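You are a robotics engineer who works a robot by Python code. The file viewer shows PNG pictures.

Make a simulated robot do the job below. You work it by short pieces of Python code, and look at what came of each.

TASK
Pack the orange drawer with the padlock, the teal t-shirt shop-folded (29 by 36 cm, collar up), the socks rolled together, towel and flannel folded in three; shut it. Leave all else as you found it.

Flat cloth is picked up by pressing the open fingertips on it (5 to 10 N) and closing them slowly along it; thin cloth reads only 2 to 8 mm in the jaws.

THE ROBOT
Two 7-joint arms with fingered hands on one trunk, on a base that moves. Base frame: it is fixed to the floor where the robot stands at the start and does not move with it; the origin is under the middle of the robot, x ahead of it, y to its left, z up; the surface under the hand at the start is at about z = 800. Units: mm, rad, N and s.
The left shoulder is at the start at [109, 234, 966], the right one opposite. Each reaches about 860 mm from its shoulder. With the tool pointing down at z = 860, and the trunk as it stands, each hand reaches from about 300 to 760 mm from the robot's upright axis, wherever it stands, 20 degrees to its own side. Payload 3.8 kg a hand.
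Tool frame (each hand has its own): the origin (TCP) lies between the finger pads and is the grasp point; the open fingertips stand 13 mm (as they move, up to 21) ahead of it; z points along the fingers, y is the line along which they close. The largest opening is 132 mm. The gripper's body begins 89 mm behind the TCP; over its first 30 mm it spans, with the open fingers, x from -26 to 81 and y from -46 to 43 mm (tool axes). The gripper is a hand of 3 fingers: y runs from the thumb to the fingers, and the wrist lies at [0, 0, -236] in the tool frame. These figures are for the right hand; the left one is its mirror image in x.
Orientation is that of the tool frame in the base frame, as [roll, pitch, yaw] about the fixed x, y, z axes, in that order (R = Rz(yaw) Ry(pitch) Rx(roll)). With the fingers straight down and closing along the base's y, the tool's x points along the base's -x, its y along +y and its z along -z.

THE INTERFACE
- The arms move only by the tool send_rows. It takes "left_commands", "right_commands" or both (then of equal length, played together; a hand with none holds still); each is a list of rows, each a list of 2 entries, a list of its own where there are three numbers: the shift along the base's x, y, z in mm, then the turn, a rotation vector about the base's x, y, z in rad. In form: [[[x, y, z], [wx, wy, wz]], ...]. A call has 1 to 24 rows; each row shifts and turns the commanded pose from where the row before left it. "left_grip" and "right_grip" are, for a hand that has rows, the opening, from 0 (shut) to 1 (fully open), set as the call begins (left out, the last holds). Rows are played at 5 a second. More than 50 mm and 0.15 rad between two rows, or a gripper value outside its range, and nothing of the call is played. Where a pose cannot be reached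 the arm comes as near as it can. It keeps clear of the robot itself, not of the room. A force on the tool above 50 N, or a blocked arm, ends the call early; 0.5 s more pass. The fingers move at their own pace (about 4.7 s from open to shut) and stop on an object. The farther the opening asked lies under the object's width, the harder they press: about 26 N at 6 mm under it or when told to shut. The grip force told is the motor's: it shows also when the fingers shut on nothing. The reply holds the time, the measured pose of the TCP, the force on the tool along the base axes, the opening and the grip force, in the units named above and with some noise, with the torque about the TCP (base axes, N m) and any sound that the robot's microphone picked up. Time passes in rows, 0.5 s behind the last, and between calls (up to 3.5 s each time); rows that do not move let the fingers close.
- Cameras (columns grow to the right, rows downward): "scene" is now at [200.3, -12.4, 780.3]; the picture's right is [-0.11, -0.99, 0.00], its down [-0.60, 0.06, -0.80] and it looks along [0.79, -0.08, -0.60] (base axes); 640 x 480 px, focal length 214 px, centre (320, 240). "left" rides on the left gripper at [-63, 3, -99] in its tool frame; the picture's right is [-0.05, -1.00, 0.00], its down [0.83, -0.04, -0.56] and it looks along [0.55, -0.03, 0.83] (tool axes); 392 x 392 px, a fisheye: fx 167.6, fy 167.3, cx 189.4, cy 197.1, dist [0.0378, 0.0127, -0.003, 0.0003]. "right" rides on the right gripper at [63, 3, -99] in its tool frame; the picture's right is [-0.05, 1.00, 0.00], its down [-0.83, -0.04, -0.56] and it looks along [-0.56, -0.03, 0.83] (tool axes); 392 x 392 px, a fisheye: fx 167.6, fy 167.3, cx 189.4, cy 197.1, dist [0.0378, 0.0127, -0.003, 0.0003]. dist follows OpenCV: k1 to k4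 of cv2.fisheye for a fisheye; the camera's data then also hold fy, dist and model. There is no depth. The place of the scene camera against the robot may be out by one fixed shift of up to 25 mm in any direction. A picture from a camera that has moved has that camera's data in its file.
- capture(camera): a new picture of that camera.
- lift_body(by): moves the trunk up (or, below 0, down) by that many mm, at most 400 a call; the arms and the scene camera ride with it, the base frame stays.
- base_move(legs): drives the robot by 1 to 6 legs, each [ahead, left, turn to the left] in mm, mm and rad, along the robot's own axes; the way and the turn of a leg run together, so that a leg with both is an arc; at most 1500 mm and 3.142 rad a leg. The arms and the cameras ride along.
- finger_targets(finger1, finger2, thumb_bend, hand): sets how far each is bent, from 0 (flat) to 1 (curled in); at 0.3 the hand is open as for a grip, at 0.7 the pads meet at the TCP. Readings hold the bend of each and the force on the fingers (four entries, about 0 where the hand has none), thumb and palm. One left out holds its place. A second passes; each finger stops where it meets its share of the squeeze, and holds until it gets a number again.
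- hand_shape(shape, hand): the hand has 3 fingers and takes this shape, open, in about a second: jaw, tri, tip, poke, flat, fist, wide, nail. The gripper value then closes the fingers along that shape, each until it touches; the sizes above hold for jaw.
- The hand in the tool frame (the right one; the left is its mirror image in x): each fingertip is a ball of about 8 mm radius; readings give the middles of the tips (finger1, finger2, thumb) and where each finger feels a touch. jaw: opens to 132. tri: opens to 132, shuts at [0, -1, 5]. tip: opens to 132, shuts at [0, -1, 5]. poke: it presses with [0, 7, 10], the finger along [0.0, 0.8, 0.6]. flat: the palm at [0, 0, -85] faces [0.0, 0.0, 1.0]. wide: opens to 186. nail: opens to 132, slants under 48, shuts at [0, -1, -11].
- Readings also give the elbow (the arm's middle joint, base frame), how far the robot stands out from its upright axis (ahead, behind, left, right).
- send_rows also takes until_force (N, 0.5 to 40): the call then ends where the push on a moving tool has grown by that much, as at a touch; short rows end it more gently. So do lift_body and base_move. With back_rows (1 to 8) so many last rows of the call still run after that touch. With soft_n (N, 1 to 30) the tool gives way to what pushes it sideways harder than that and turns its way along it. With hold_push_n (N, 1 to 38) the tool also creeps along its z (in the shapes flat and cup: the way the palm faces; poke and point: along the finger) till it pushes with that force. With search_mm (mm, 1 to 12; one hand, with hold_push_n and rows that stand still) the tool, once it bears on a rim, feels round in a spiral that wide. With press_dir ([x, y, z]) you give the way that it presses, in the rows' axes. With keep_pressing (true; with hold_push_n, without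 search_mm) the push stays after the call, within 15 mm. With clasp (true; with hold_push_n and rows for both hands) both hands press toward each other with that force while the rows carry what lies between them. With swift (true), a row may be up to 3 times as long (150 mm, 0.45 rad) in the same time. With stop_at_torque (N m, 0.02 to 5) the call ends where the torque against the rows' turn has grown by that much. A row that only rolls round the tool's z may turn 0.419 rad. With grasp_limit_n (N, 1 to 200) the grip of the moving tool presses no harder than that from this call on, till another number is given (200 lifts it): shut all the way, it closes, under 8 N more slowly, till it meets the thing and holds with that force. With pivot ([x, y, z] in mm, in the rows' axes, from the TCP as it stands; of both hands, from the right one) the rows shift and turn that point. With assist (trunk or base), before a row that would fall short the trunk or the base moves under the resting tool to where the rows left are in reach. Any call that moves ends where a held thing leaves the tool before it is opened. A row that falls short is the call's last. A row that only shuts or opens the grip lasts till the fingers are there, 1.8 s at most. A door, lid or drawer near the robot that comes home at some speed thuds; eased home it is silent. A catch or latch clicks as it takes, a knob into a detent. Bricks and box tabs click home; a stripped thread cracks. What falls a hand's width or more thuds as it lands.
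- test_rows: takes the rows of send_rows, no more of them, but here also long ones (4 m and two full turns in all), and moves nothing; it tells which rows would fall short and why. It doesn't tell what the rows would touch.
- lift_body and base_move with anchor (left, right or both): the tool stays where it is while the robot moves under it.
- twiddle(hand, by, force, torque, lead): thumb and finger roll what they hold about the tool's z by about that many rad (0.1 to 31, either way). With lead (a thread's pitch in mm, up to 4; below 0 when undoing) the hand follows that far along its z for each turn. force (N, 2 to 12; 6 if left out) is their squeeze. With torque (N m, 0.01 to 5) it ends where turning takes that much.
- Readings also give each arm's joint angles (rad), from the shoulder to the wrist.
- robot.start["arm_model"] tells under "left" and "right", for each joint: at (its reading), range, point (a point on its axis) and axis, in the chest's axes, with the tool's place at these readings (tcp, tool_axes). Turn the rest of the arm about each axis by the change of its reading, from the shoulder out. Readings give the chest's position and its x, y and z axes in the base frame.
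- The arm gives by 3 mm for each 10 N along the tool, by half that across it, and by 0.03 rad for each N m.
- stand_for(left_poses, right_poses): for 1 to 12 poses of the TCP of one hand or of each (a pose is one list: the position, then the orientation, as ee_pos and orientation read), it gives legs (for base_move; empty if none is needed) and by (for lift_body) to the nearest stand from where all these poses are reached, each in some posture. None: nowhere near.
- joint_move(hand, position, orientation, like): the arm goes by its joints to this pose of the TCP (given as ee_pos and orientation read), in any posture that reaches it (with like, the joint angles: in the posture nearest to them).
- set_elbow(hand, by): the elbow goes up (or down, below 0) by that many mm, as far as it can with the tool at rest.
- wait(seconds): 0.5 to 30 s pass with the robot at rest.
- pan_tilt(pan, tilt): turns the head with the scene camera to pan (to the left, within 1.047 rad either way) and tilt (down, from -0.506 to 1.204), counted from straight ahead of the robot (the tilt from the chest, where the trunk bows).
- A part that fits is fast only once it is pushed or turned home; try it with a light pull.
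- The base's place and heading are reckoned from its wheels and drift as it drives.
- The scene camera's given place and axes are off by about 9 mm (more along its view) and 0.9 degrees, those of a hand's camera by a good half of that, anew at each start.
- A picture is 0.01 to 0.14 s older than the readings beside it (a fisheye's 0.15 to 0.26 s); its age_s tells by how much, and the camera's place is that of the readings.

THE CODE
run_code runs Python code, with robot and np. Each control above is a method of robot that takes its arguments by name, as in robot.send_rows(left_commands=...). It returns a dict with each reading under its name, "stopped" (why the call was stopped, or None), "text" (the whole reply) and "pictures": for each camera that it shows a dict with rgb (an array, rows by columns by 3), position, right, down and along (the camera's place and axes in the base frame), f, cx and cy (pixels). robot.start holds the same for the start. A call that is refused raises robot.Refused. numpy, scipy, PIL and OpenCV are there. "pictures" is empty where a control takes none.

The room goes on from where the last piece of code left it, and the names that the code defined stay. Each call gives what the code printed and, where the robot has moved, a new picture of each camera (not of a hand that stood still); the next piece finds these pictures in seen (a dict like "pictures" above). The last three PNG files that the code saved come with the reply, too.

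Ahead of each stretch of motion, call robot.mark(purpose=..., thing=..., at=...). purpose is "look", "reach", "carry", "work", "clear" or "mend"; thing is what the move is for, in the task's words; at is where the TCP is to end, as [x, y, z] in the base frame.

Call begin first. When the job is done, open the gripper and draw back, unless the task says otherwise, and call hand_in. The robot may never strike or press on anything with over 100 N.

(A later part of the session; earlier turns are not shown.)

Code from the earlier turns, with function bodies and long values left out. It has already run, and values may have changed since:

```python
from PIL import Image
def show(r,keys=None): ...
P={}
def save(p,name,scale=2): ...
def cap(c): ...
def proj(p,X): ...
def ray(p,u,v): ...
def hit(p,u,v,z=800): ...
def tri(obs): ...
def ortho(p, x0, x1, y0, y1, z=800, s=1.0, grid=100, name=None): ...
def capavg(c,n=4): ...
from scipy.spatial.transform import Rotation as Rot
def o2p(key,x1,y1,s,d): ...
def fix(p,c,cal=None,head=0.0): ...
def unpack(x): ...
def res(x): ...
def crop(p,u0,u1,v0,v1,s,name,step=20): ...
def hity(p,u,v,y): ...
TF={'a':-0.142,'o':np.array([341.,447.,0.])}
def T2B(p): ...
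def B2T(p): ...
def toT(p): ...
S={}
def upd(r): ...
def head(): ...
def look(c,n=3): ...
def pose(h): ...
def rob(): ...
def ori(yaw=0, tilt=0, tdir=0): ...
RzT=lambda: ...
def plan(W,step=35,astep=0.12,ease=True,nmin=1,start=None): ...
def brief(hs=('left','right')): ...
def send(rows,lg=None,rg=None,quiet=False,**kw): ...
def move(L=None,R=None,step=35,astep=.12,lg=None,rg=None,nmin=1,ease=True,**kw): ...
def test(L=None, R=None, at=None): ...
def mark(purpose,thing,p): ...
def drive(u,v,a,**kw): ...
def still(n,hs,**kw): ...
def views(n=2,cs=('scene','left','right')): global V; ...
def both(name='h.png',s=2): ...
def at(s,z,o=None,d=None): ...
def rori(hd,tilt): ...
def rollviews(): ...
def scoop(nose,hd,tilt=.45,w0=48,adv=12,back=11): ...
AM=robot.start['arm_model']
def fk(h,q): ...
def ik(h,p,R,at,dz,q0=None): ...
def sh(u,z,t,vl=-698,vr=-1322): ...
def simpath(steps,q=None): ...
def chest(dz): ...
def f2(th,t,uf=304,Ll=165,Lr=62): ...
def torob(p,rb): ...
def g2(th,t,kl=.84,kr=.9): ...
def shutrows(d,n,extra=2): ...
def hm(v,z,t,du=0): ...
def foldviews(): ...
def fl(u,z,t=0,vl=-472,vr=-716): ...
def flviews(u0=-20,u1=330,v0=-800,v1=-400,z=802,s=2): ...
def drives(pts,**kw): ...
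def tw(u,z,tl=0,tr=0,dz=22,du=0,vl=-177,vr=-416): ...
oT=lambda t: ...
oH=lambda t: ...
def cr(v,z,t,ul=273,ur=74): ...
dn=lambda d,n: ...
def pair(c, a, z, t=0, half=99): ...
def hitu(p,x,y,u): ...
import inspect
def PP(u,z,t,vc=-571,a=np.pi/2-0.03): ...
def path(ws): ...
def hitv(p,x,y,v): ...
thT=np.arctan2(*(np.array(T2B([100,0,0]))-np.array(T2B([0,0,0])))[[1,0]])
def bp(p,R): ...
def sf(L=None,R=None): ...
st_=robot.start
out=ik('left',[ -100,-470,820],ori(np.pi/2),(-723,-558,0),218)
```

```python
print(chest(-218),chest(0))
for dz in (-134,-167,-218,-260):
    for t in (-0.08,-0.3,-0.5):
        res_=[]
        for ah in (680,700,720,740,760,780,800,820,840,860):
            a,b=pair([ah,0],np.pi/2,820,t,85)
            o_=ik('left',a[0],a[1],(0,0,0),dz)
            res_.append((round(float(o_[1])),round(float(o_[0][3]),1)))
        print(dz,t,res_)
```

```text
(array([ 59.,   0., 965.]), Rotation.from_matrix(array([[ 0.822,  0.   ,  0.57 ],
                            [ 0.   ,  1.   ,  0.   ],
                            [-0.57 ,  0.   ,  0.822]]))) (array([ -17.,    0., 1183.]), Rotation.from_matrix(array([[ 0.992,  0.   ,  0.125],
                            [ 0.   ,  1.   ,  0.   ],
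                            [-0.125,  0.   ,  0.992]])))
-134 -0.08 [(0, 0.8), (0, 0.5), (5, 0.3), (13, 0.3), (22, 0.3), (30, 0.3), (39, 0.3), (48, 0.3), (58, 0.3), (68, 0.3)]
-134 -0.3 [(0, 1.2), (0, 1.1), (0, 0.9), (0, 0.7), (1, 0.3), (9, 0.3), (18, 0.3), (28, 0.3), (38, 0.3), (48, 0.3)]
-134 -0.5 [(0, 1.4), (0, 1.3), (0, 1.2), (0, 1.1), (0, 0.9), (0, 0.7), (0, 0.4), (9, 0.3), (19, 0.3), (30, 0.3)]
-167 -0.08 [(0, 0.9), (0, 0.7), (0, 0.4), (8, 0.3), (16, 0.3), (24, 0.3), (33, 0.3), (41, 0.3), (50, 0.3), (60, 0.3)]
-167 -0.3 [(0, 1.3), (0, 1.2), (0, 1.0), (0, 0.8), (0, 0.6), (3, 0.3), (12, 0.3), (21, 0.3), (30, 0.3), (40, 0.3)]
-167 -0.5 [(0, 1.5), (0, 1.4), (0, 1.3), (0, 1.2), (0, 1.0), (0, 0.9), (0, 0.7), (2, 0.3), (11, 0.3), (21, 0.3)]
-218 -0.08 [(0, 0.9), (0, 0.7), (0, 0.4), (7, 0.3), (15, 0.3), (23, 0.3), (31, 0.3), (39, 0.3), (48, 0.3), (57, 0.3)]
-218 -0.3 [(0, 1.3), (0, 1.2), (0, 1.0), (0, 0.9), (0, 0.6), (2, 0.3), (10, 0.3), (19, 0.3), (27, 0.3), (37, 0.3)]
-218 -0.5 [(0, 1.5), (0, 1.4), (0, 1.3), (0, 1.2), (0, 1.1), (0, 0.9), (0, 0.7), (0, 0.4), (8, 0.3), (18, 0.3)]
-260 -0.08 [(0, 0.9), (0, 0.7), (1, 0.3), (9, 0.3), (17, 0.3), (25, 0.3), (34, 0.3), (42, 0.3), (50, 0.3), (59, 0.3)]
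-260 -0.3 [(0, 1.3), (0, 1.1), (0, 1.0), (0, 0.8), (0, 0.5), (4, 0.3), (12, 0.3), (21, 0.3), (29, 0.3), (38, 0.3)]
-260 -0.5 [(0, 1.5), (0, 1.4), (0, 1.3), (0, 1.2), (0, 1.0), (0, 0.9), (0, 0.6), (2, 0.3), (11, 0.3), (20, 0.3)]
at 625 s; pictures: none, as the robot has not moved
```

```python
for at_ in [(-680,-240,-0.55),(-670,-240,-0.55),(-675,-230,-0.65)]:
  for dz in (-150,-170):
    o_=[ik('left',p_,ori(np.pi/2,t_,0),at_,dz) for p_,t_ in [([190,-100,900],0.25),([190,-100,822],0.14),([-75,-185,675],0.18)]]
    print(at_,dz,[(round(float(x[1])),np.round(x[0],1).tolist()) for x in o_])
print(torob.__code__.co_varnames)
```

```text
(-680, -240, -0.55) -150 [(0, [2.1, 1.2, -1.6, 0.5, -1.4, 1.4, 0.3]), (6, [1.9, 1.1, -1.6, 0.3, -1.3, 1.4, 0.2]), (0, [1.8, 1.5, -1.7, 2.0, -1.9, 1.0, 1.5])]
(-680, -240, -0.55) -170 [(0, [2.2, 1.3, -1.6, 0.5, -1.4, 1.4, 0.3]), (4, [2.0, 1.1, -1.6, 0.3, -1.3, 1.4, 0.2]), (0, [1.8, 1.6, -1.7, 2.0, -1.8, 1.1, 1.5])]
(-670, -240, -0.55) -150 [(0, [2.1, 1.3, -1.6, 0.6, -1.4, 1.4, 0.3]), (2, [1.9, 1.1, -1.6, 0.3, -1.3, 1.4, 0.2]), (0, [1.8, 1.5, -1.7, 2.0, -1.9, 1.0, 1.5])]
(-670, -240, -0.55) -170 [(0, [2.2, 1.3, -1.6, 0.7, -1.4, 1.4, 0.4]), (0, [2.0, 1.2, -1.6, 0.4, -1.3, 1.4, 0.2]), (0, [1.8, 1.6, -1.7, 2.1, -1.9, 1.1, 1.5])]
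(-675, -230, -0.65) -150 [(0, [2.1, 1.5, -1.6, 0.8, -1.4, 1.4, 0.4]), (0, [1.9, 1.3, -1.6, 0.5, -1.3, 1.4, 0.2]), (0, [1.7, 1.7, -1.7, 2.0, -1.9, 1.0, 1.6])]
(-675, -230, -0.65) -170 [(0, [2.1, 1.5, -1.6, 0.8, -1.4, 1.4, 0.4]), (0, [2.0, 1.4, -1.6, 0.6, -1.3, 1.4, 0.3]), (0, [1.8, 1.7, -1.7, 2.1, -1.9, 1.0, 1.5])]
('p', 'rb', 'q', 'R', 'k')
at 625 s; pictures: none, as the robot has not moved
```

```python
a,b=PP(-350,800,0.12,-563)
Lw=[a,([-300,-330,960],ori(np.pi/2+0.15,0.0,0)),([-230,-150,1045],ori(np.pi/2+0.5,0.15,0.6))]
Rw=[b,([-325,-700,960],ori(np.pi/2,0.0,0)),([-325,-740,1045],ori(np.pi/2,0.0,0))]
test(Lw,Rw)
mark('clear','teal t-shirt',[-350,-563,800])
move(L=Lw,R=Rw,step=40)
V=views(2)
Image.fromarray(V['scene']['rgb']).resize((1280,960),Image.LANCZOS).save('sc.png')
both()
ortho(V['scene'],-450,80,-780,-80,660,1.6,50,'o.png');
```

```text
every row is in reach
L p [-230.4 -149.8 1045.2] z [ 0.12  0.08 -0.99] y [-0.87 -0.47 -0.14] w 35.1 gf 0.0 F [0.3, -0.3, 0.5] ff [0.0, 0.0, 0.1, 0.1, 0.0, 0.1] q [ 1.97  1.51 -1.75  1.66 -1.35  1.39  1.  ]
R p [-325.2 -740.  1044.9] z [-0.  0. -1.] y [-1.  0.  0.] w 36.9 gf 0.0 F [-0.2, 0.0, -0.5] ff [0.0, 0.1, 0.1, 0.0, 0.0, 0.1] q [ 1.87  1.26 -1.41  2.05  1.88 -1.5  -1.95]
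t 628.2 rob [-723.553 -557.713    0.007] stopped None ["left joints allow a turn about the tool's z of: [4.014, -1.92]", "right joints allow a turn about the tool's z of: [5.061, -1.047]", 'stops so far: 1']
at 628 s; pictures: scene, right, left, sc.png, h.png, o.png
```

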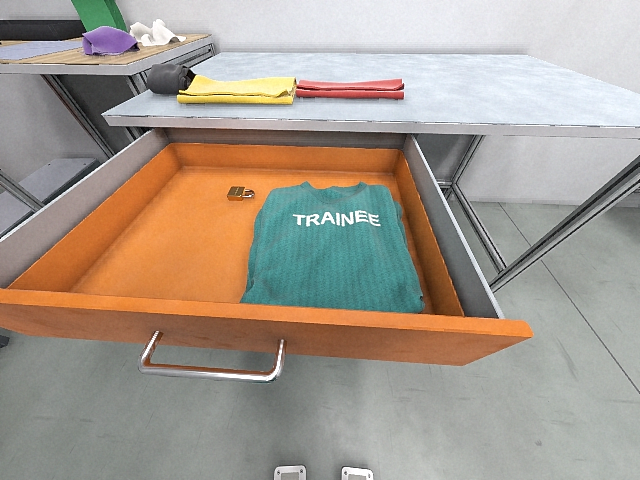

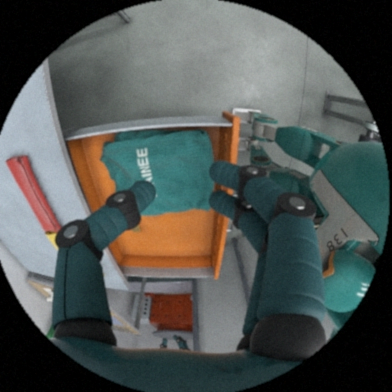

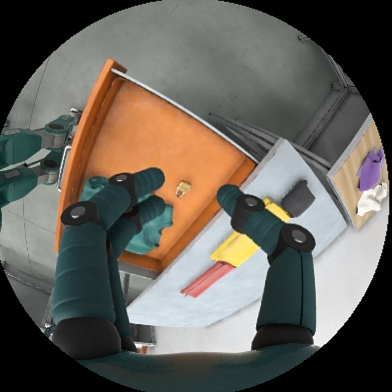

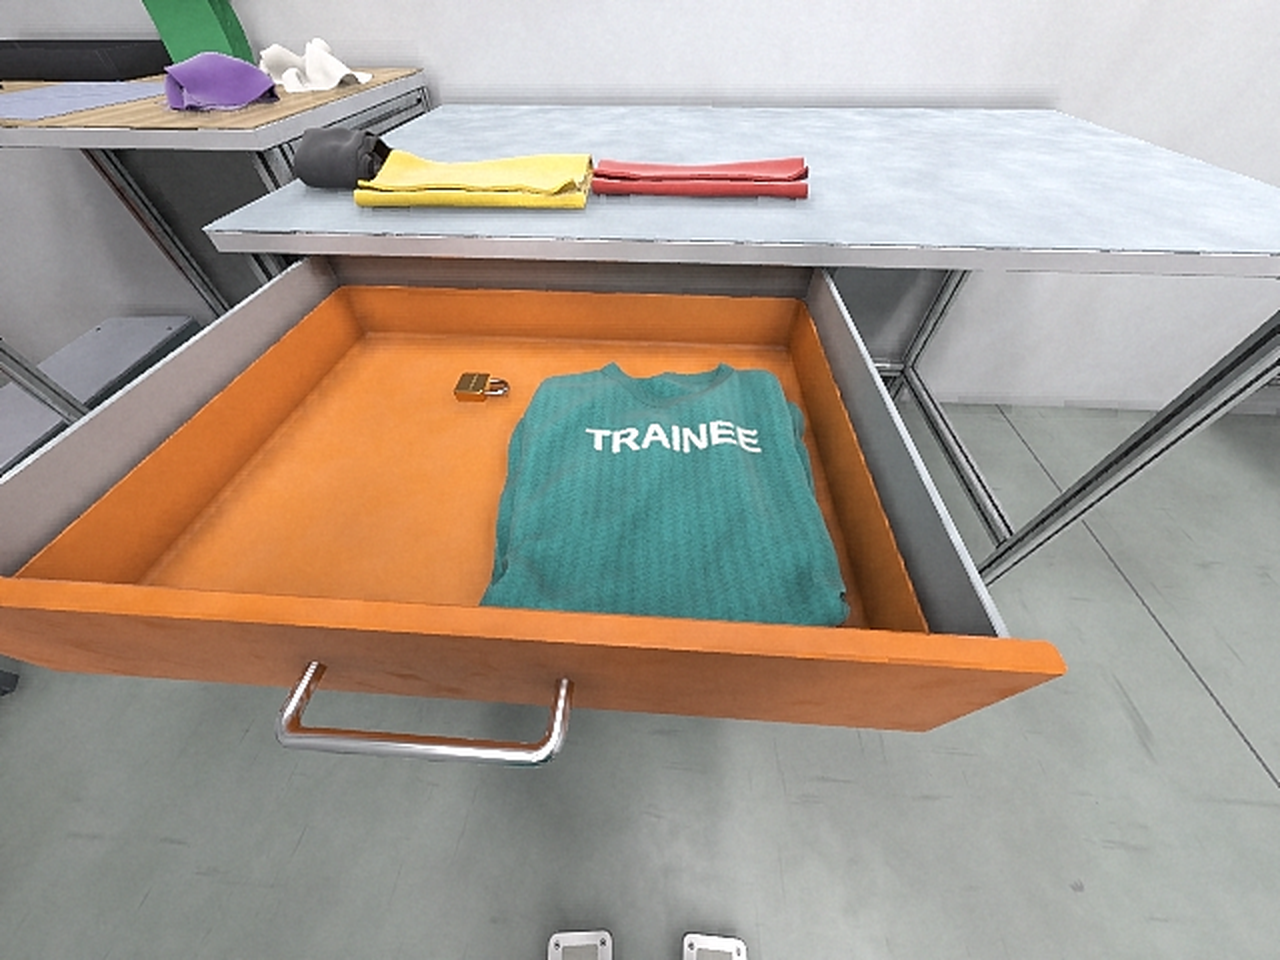

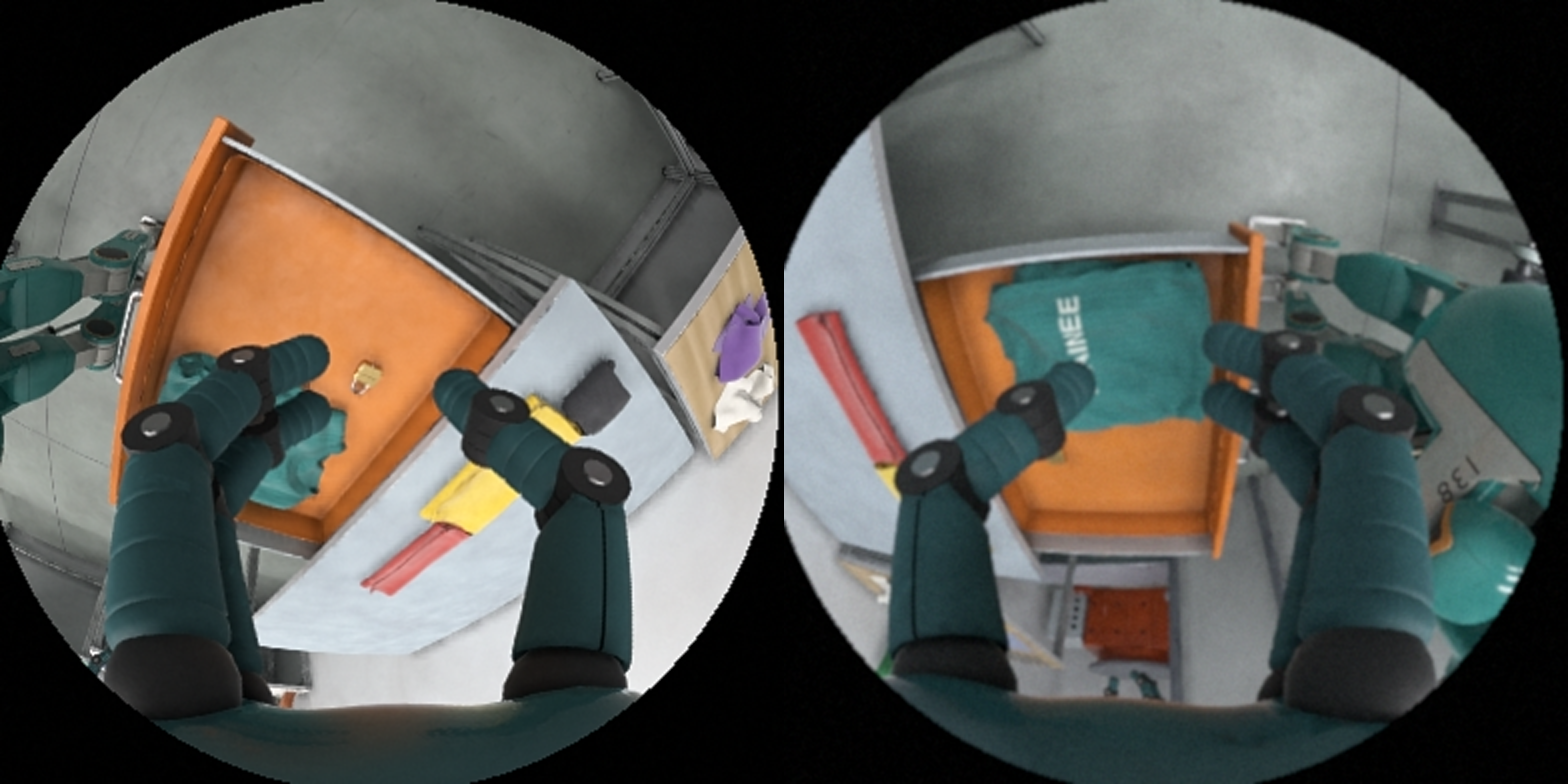

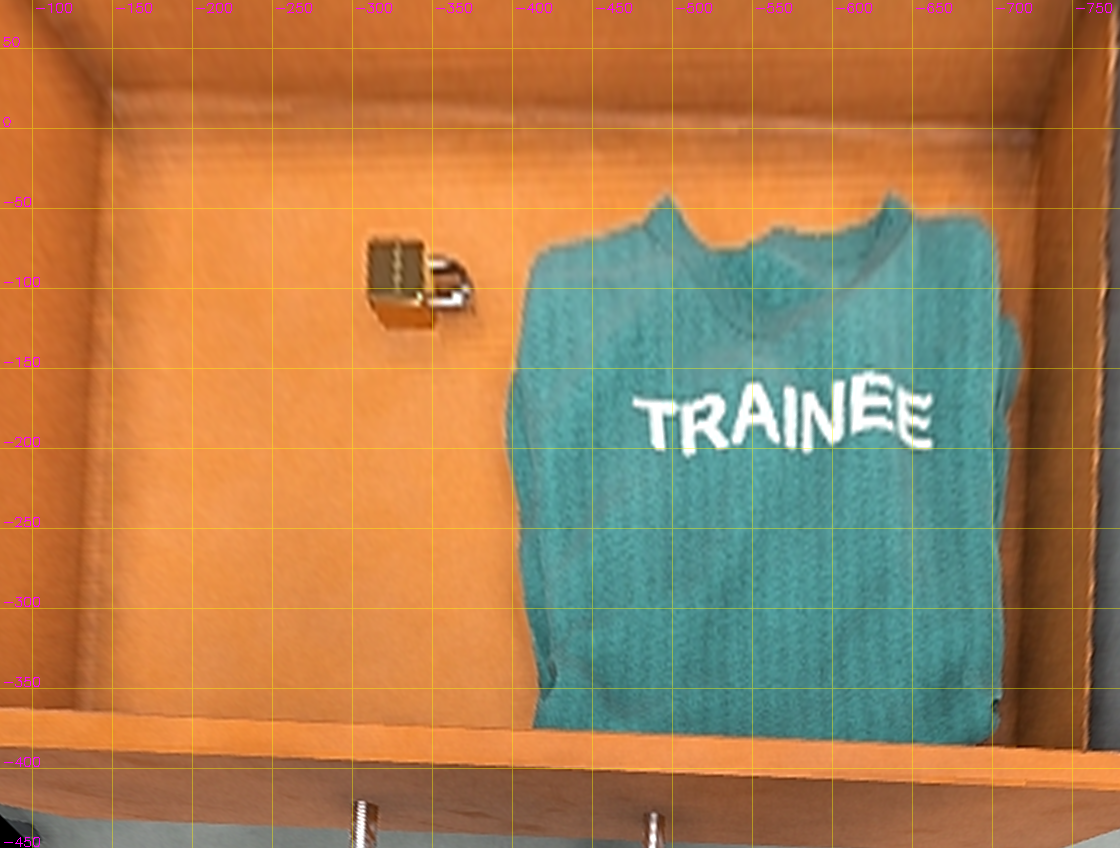

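```python
P['shirt_in']=V
oa=ortho(V['right'],-450,60,-780,-330,656,1.8,50); ob=ortho(V['left'],-450,300,-480,20,648,1.22,50)
H=min(oa.shape[0],ob.shape[0]); Image.fromarray(np.hstack([oa[:H],ob[:H]])).save('o.png')
ortho(V['left'],-20,330,-480,60,815,2,50,'o2.png');
sc=V['scene']; crop(sc,130,420,50,115,5,'c.png')
```

```text
at 628 s; pictures: o.png, o2.png, c.png
```

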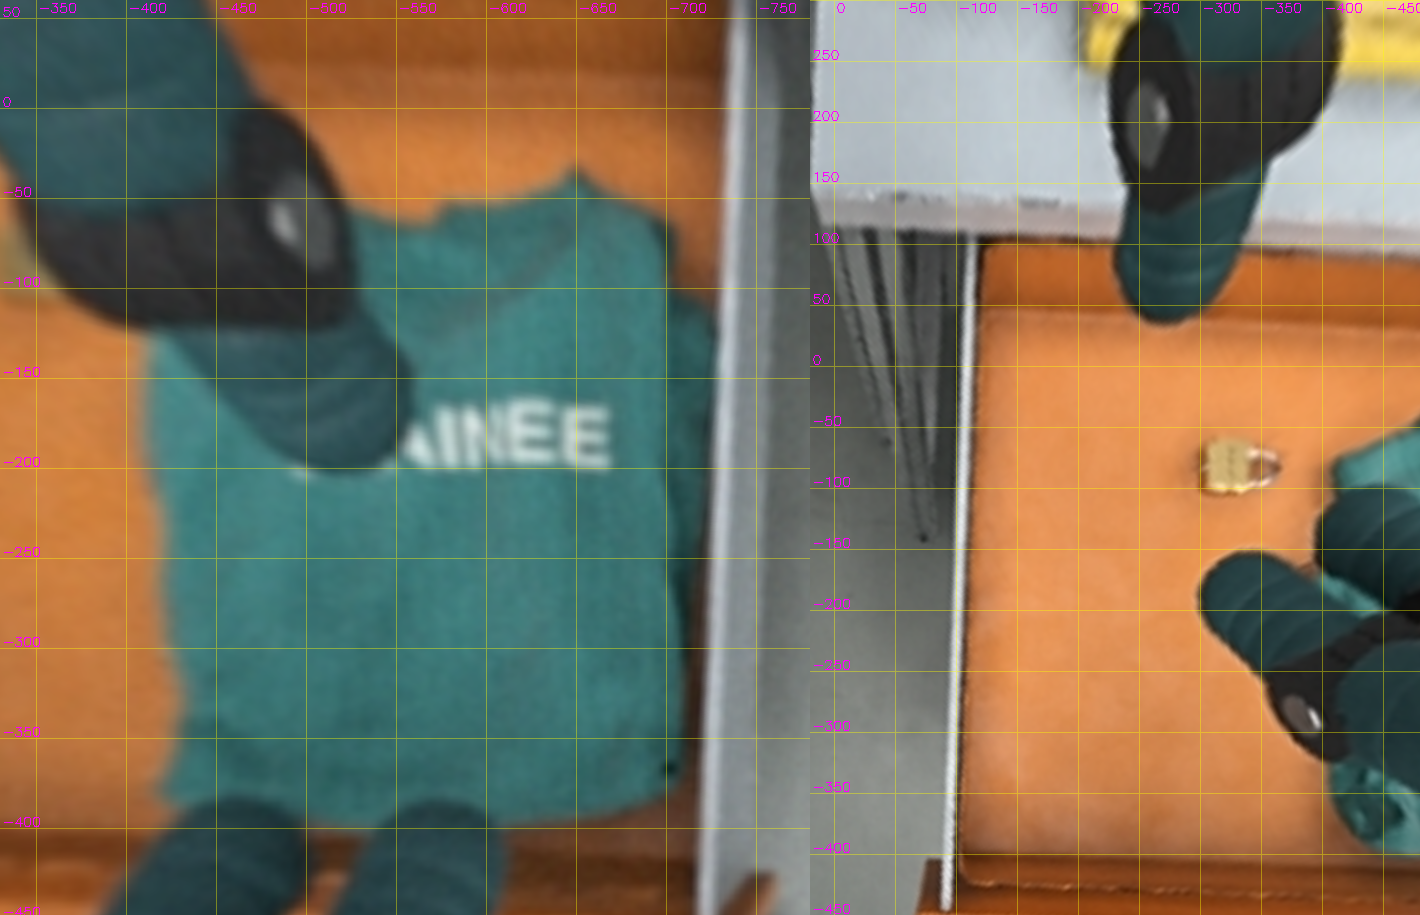

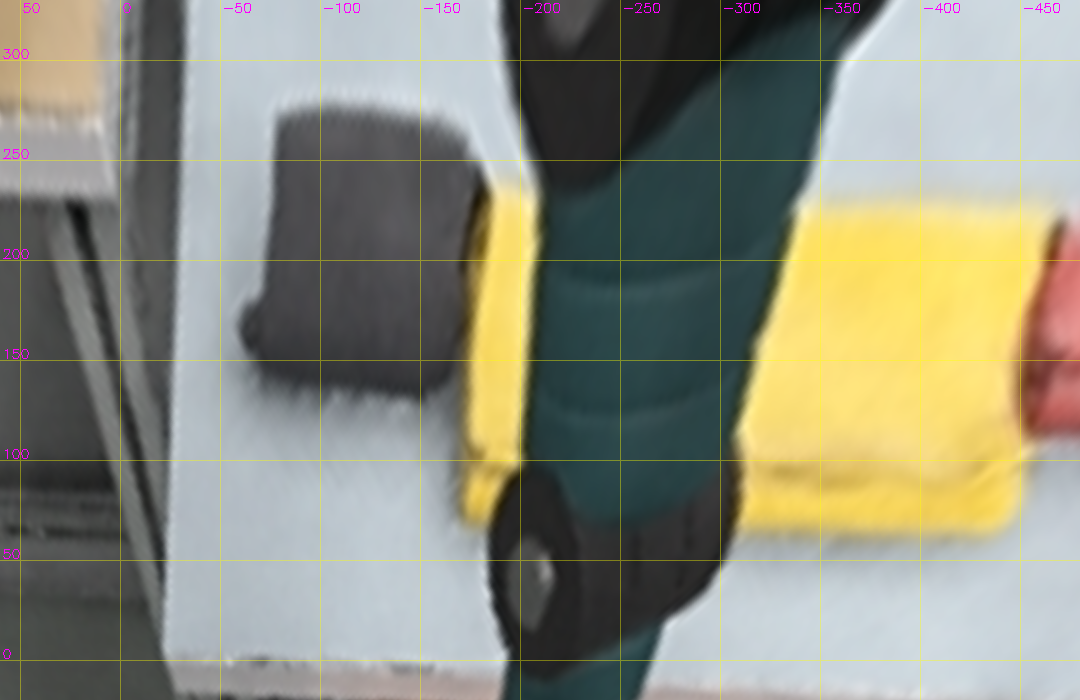

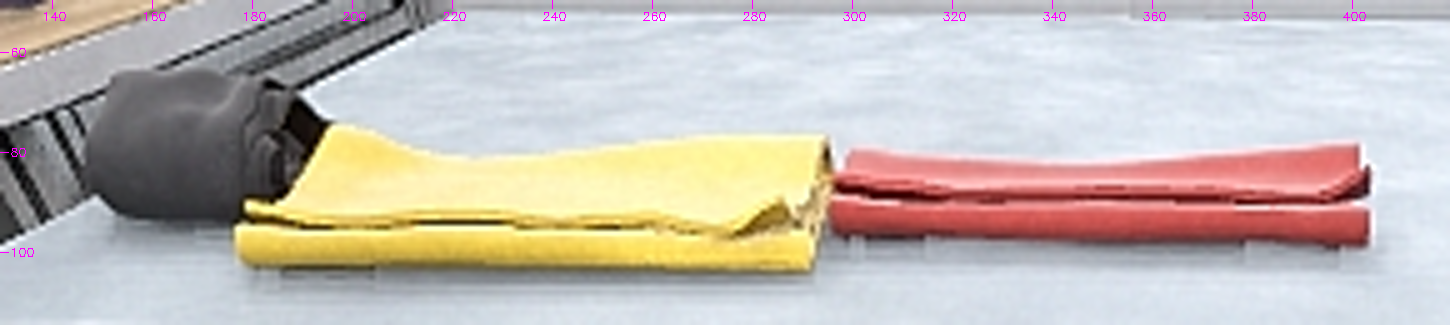

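```python
mark('reach','socks',[180,-118,822])
upd(robot.lift_body(by=-145)); upd(robot.pan_tilt(pan=0.45,tilt=0.1)); brief()
print(S['chest position'],S['chest axes'],S['trunk travel left (down, up)'],S['stands out'])
V=views(2); print(V['scene']['position'])
both()
Image.fromarray(V['scene']['rgb']).resize((1280,960),Image.LANCZOS).save('sc.png')
```

```text
L p [-230.4 -150.1  900.2] z [ 0.12  0.08 -0.99] y [-0.87 -0.47 -0.14] w 35.1 gf 0.0 F [0.2, 0.1, 0.5] ff [0.0, 0.0, 0.1, 0.0, 0.0, 0.0] q [ 1.58  1.74 -0.78  1.89 -1.47  1.66  1.1 ]
R p [-324.7 -739.9  900.5] z [-0.01  0.   -1.  ] y [-1.    0.    0.01] w 36.9 gf 0.0 F [-0.3, -0.2, -0.3] ff [0.1, 0.1, 0.0, 0.1, 0.1, 0.0] q [ 1.74  1.25 -0.69  2.24  1.84 -1.9  -1.7 ]
t 631.9 rob [-723.553 -557.713    0.007] stopped None ['stops so far: 1']
[-400.2, -8.6, 1024.6] [[0.8496, -0.1163, -0.5145], [0.1357, 0.9908, 0.0], [0.5097, -0.0698, 0.8575]] [-325.0, 157.0] [550.0, 280.0, 600.0, 530.0]
[-523.075 -489.093  893.63 ]
at 632 s; pictures: scene, right, left, h.png, sc.png
```

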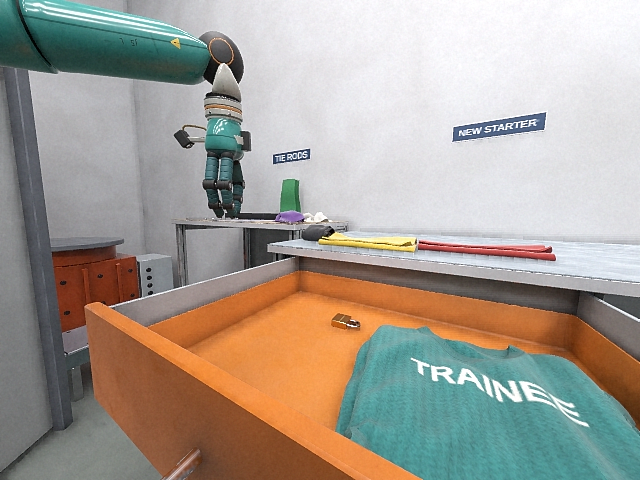

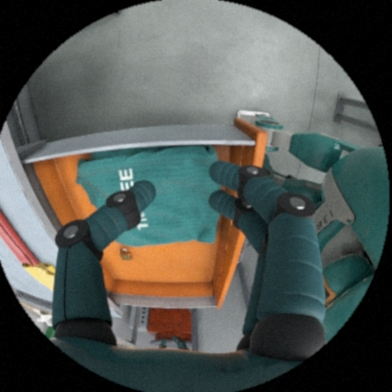

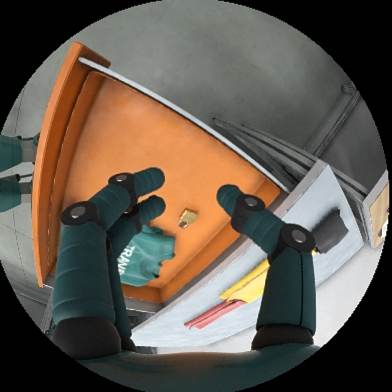

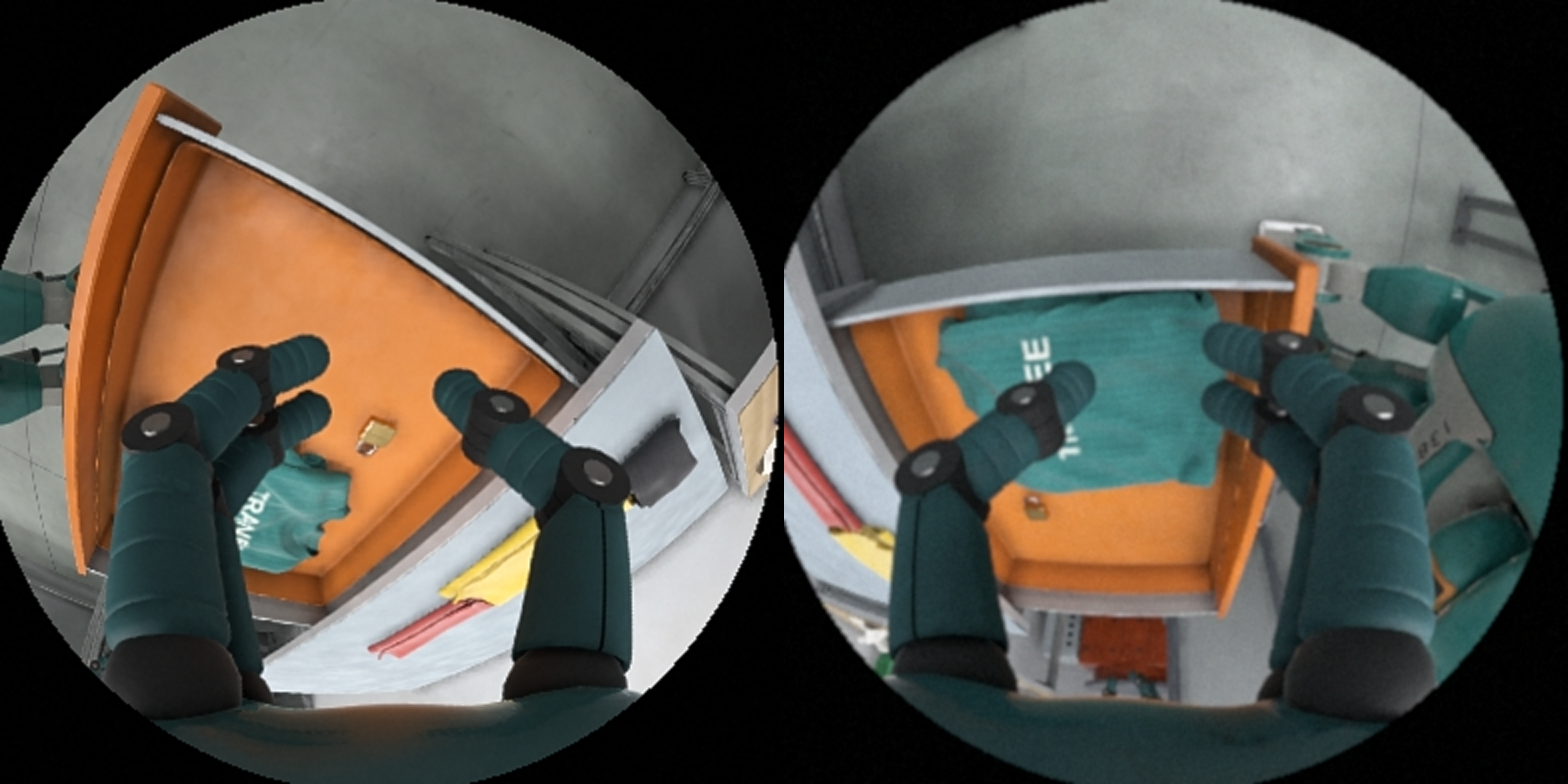

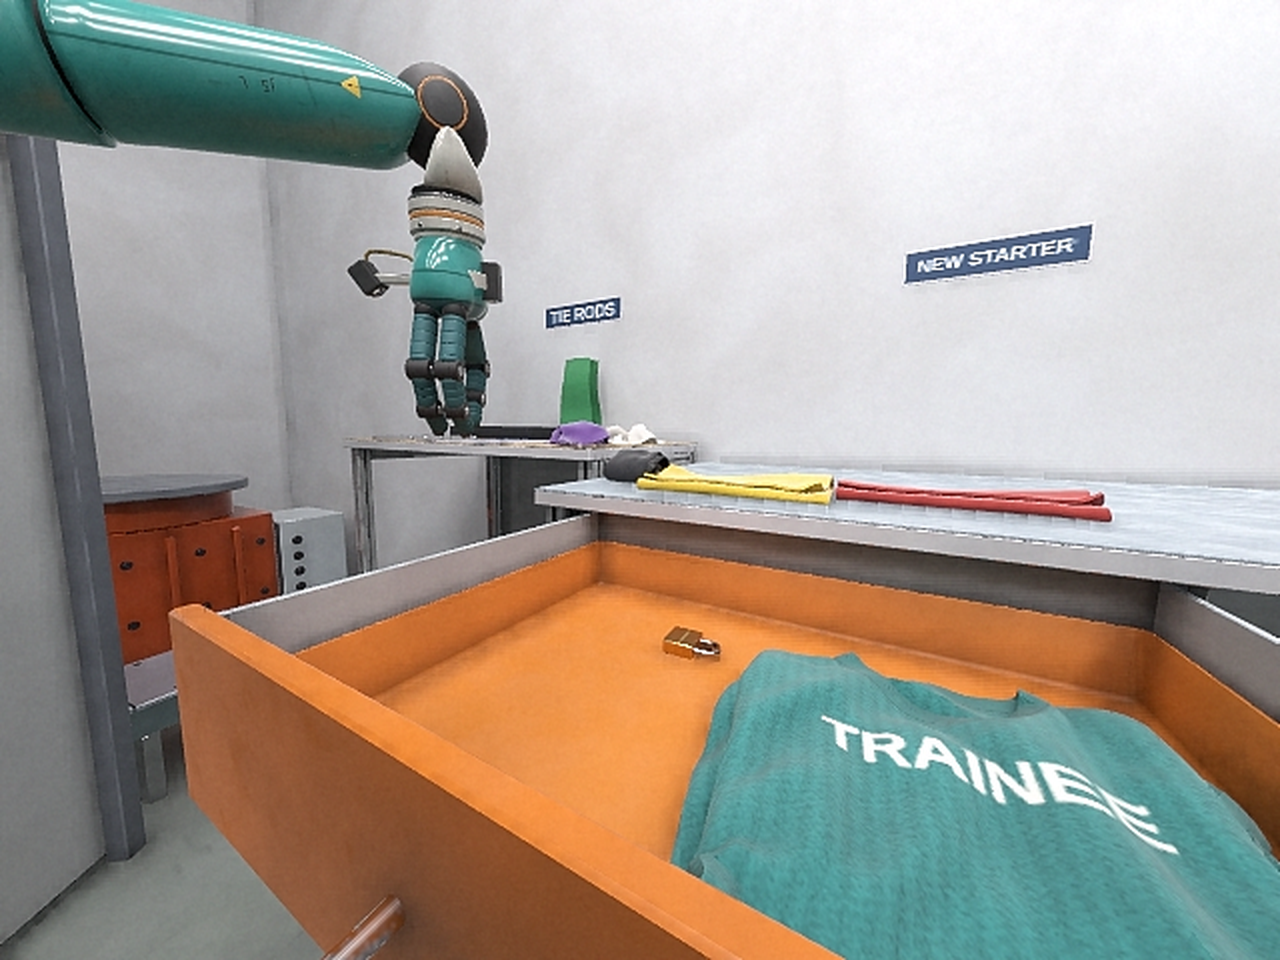

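```python
print('post',np.round(hit(V['scene'],135/2,855/2,0)),np.round(hit(V['scene'],2,945/2,0)))
drives([(-718,-340,-0.44),(-682,-240,-0.65)])
upd(robot.pan_tilt(pan=0.7,tilt=0.05)); brief()
V=views(2)
both()
Image.fromarray(V['scene']['rgb']).resize((1280,960),Image.LANCZOS).save('sc.png')
```

```text
post [-285.  804.    0.] [-444.  769.    0.]
L p [ -41.4 -206.8  900.1] z [ 0.15 -0.01 -0.99] y [-0.98  0.15 -0.15] w 35.1 gf 0.0 F [0.3, -0.2, 0.7] ff [0.0, 0.0, 0.0, 0.0, 0.1, 0.0] q [ 1.58  1.73 -0.78  1.89 -1.47  1.66  1.1 ]
R p [-475.7 -617.2  900.1] z [-0.01 -0.   -1.  ] y [-0.79  0.61  0.  ] w 36.9 gf 0.1 F [0.1, 0.3, -0.4] ff [0.1, 0.0, 0.0, 0.0, 0.0, 0.1] q [ 1.74  1.25 -0.69  2.24  1.84 -1.9  -1.69]
t 635.9 rob [-674.598 -233.118   -0.649] stopped None ['stops so far: 1']
L p [ -41.5 -207.   900.2] z [ 0.15 -0.01 -0.99] y [-0.98  0.15 -0.15] w 35.1 gf 0.1 F [0.2, 0.0, 0.6] ff [0.0, 0.0, 0.0, 0.1, 0.1, 0.0] q [ 1.58  1.74 -0.78  1.89 -1.47  1.66  1.1 ]
R p [-475.8 -617.2  900. ] z [-0.01 -0.   -1.  ] y [-0.79  0.61  0.  ] w 36.9 gf 0.1 F [0.1, 0.2, -0.4] ff [0.1, 0.0, 0.1, 0.0, 0.0, 0.0] q [ 1.74  1.25 -0.69  2.25  1.84 -1.9  -1.69]
t 637.0 rob [-674.542 -232.807   -0.649] stopped None ['stops so far: 1', 'cut short: leg 1']
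at 637 s; pictures: scene, right, left, h.png, sc.png
```

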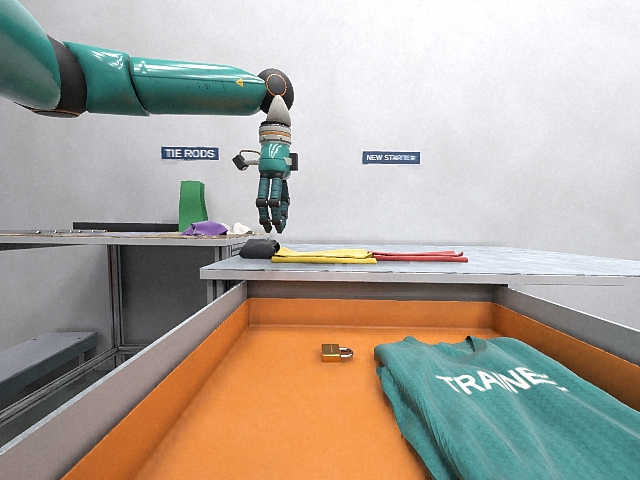

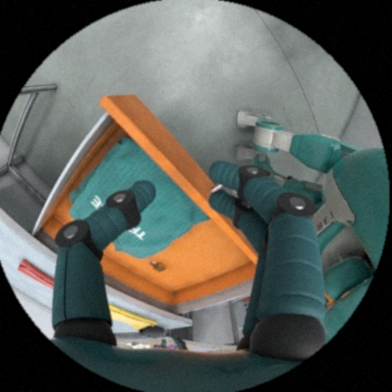

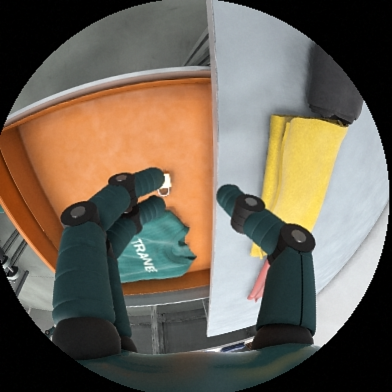

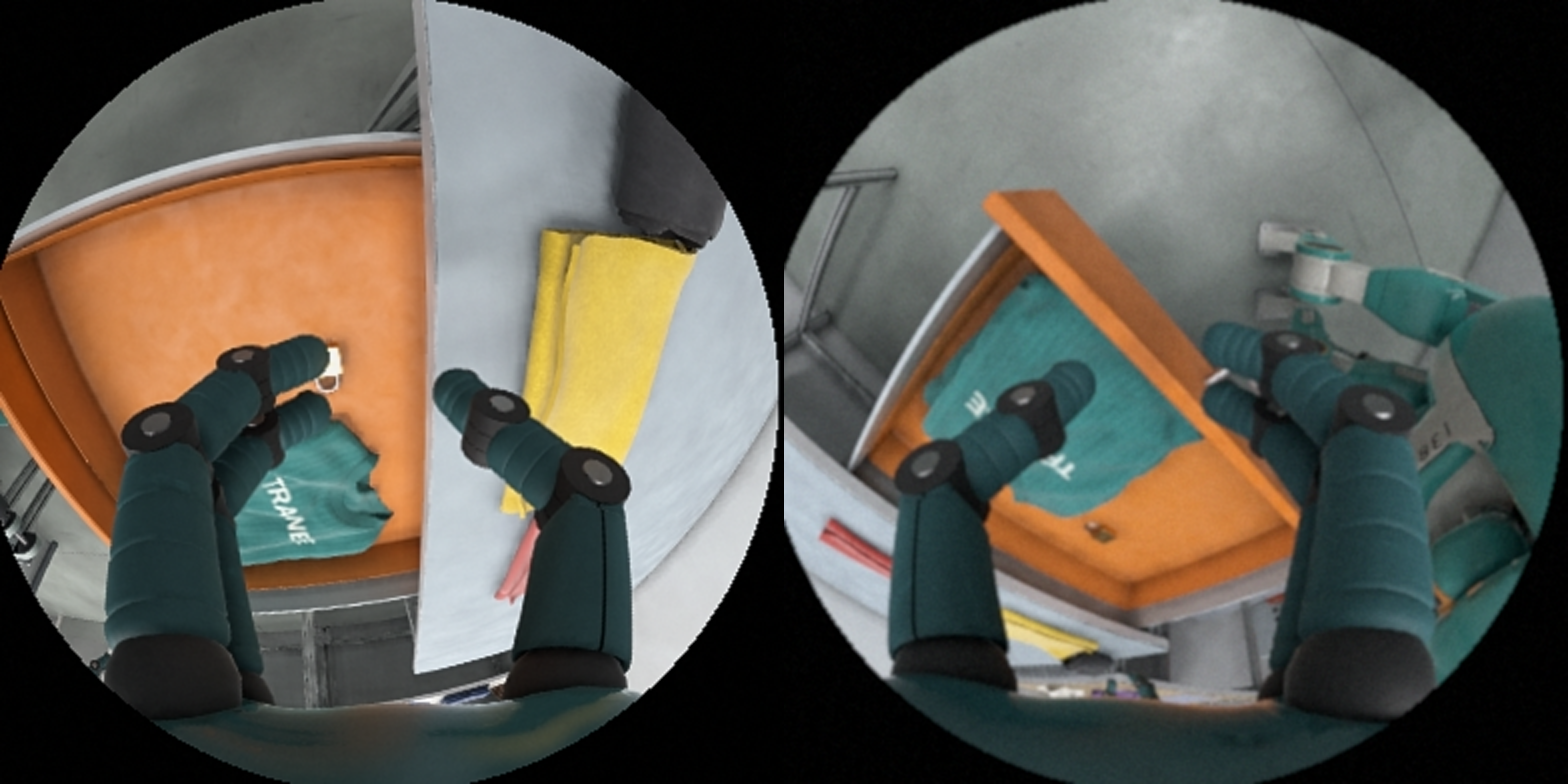

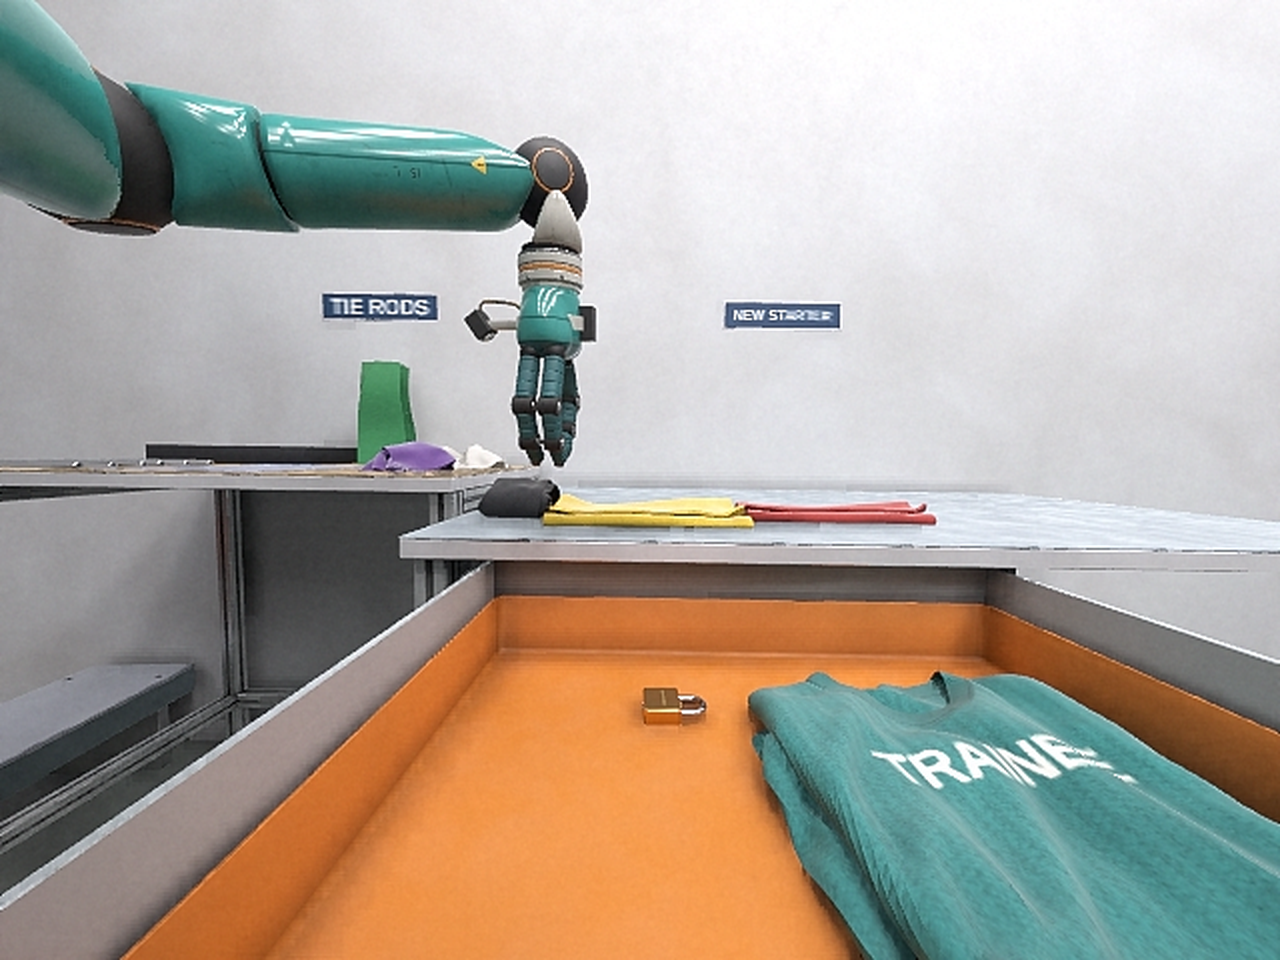

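```python
print(S['text'][-400:])
pl=V['left']
print('socks',[np.round(hit(pl,x/2,y/2,z)) for x,y,z in [(625,90,815),(618,215,815),(722,215,835),(700,250,815)]])
print('edge',[np.round(hit(pl,x/2,y/2,798)) for x,y in [(428,10),(436,200),(433,400),(422,668)]])
print('floor',[np.round(hit(pl,x/2,y/2,648)) for x,y in [(37,258),(200,190),(400,165),(110,420)]])
print('rail',[np.round(hit(pl,x/2,y/2,768)) for x,y in [(30,232),(200,158),(400,138)]])
oS_=ori(np.pi/2-0.05,0.15,-0.05)
Lw=[([80,-150,905],ori(np.pi/2-0.08,0.2,0)),([172,-112,895],oS_)]
test(Lw)
move(L=Lw,step=22,lg=0.92,nmin=12)
V=views(2)
Image.fromarray(V['left']['rgb']).resize((980,980),Image.LANCZOS).save('h.png')
ortho(V['left'],50,300,-260,40,822,3,50,'o.png');
crop(V['scene'],220,330,190,280,8,'c.png')
```

```text
0.689, 2.246, 1.84, -1.904, -1.689]
right_elbow: [-455.0, -244.1, 1033.1]
trunk travel left (down, up): [-325.0, 157.0]
robot x, y, heading: [-359.7, 312.0, -0.791]
stands out: [550.0, 280.0, 600.0, 530.0]
chest position: [-326.8, 278.2, 1024.6]
chest axes: [[0.6032, -0.6095, -0.5145], [0.7107, 0.7034, 0.0], [0.3619, -0.3657, 0.8575]]
head pan, tilt: [0.602, 0.049]
stops so far: 1
cut short: leg 1
socks [array([143., -71., 815.]), array([ 139., -156.,  815.]), array([ 243., -143.,  835.]), array([ 251., -177.,  815.])]
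edge [array([ 19., -33., 798.]), array([  13., -150.,  798.]), array([   6., -292.,  798.]), array([   -9., -1294.,   798.])]
floor [array([-400., -110.,  648.]), array([-171., -107.,  648.]), array([  26., -117.,  648.]), array([-405., -346.,  648.])]
rail [array([-278., -100.,  768.]), array([-126.,  -99.,  768.]), array([   2., -108.,  768.])]
every row is in reach
L p [ 171.5 -112.7  894.8] z [ 0.14 -0.01 -0.99] y [-0.99  0.05 -0.14] w 120.9 gf 0.0 F [-0.1, -0.4, 0.6] ff [0.0, 0.1, 0.0, 0.0, 0.0, 0.0] q [ 1.8   1.38 -0.86  0.69 -1.81  1.69  0.31]
t 639.9 rob [-674.542 -232.807   -0.649] stopped None ["left joints allow a turn about the tool's z of: [3.316, -2.618]", 'stops so far: 1']
at 640 s; pictures: scene, left, h.png, o.png, c.png
```

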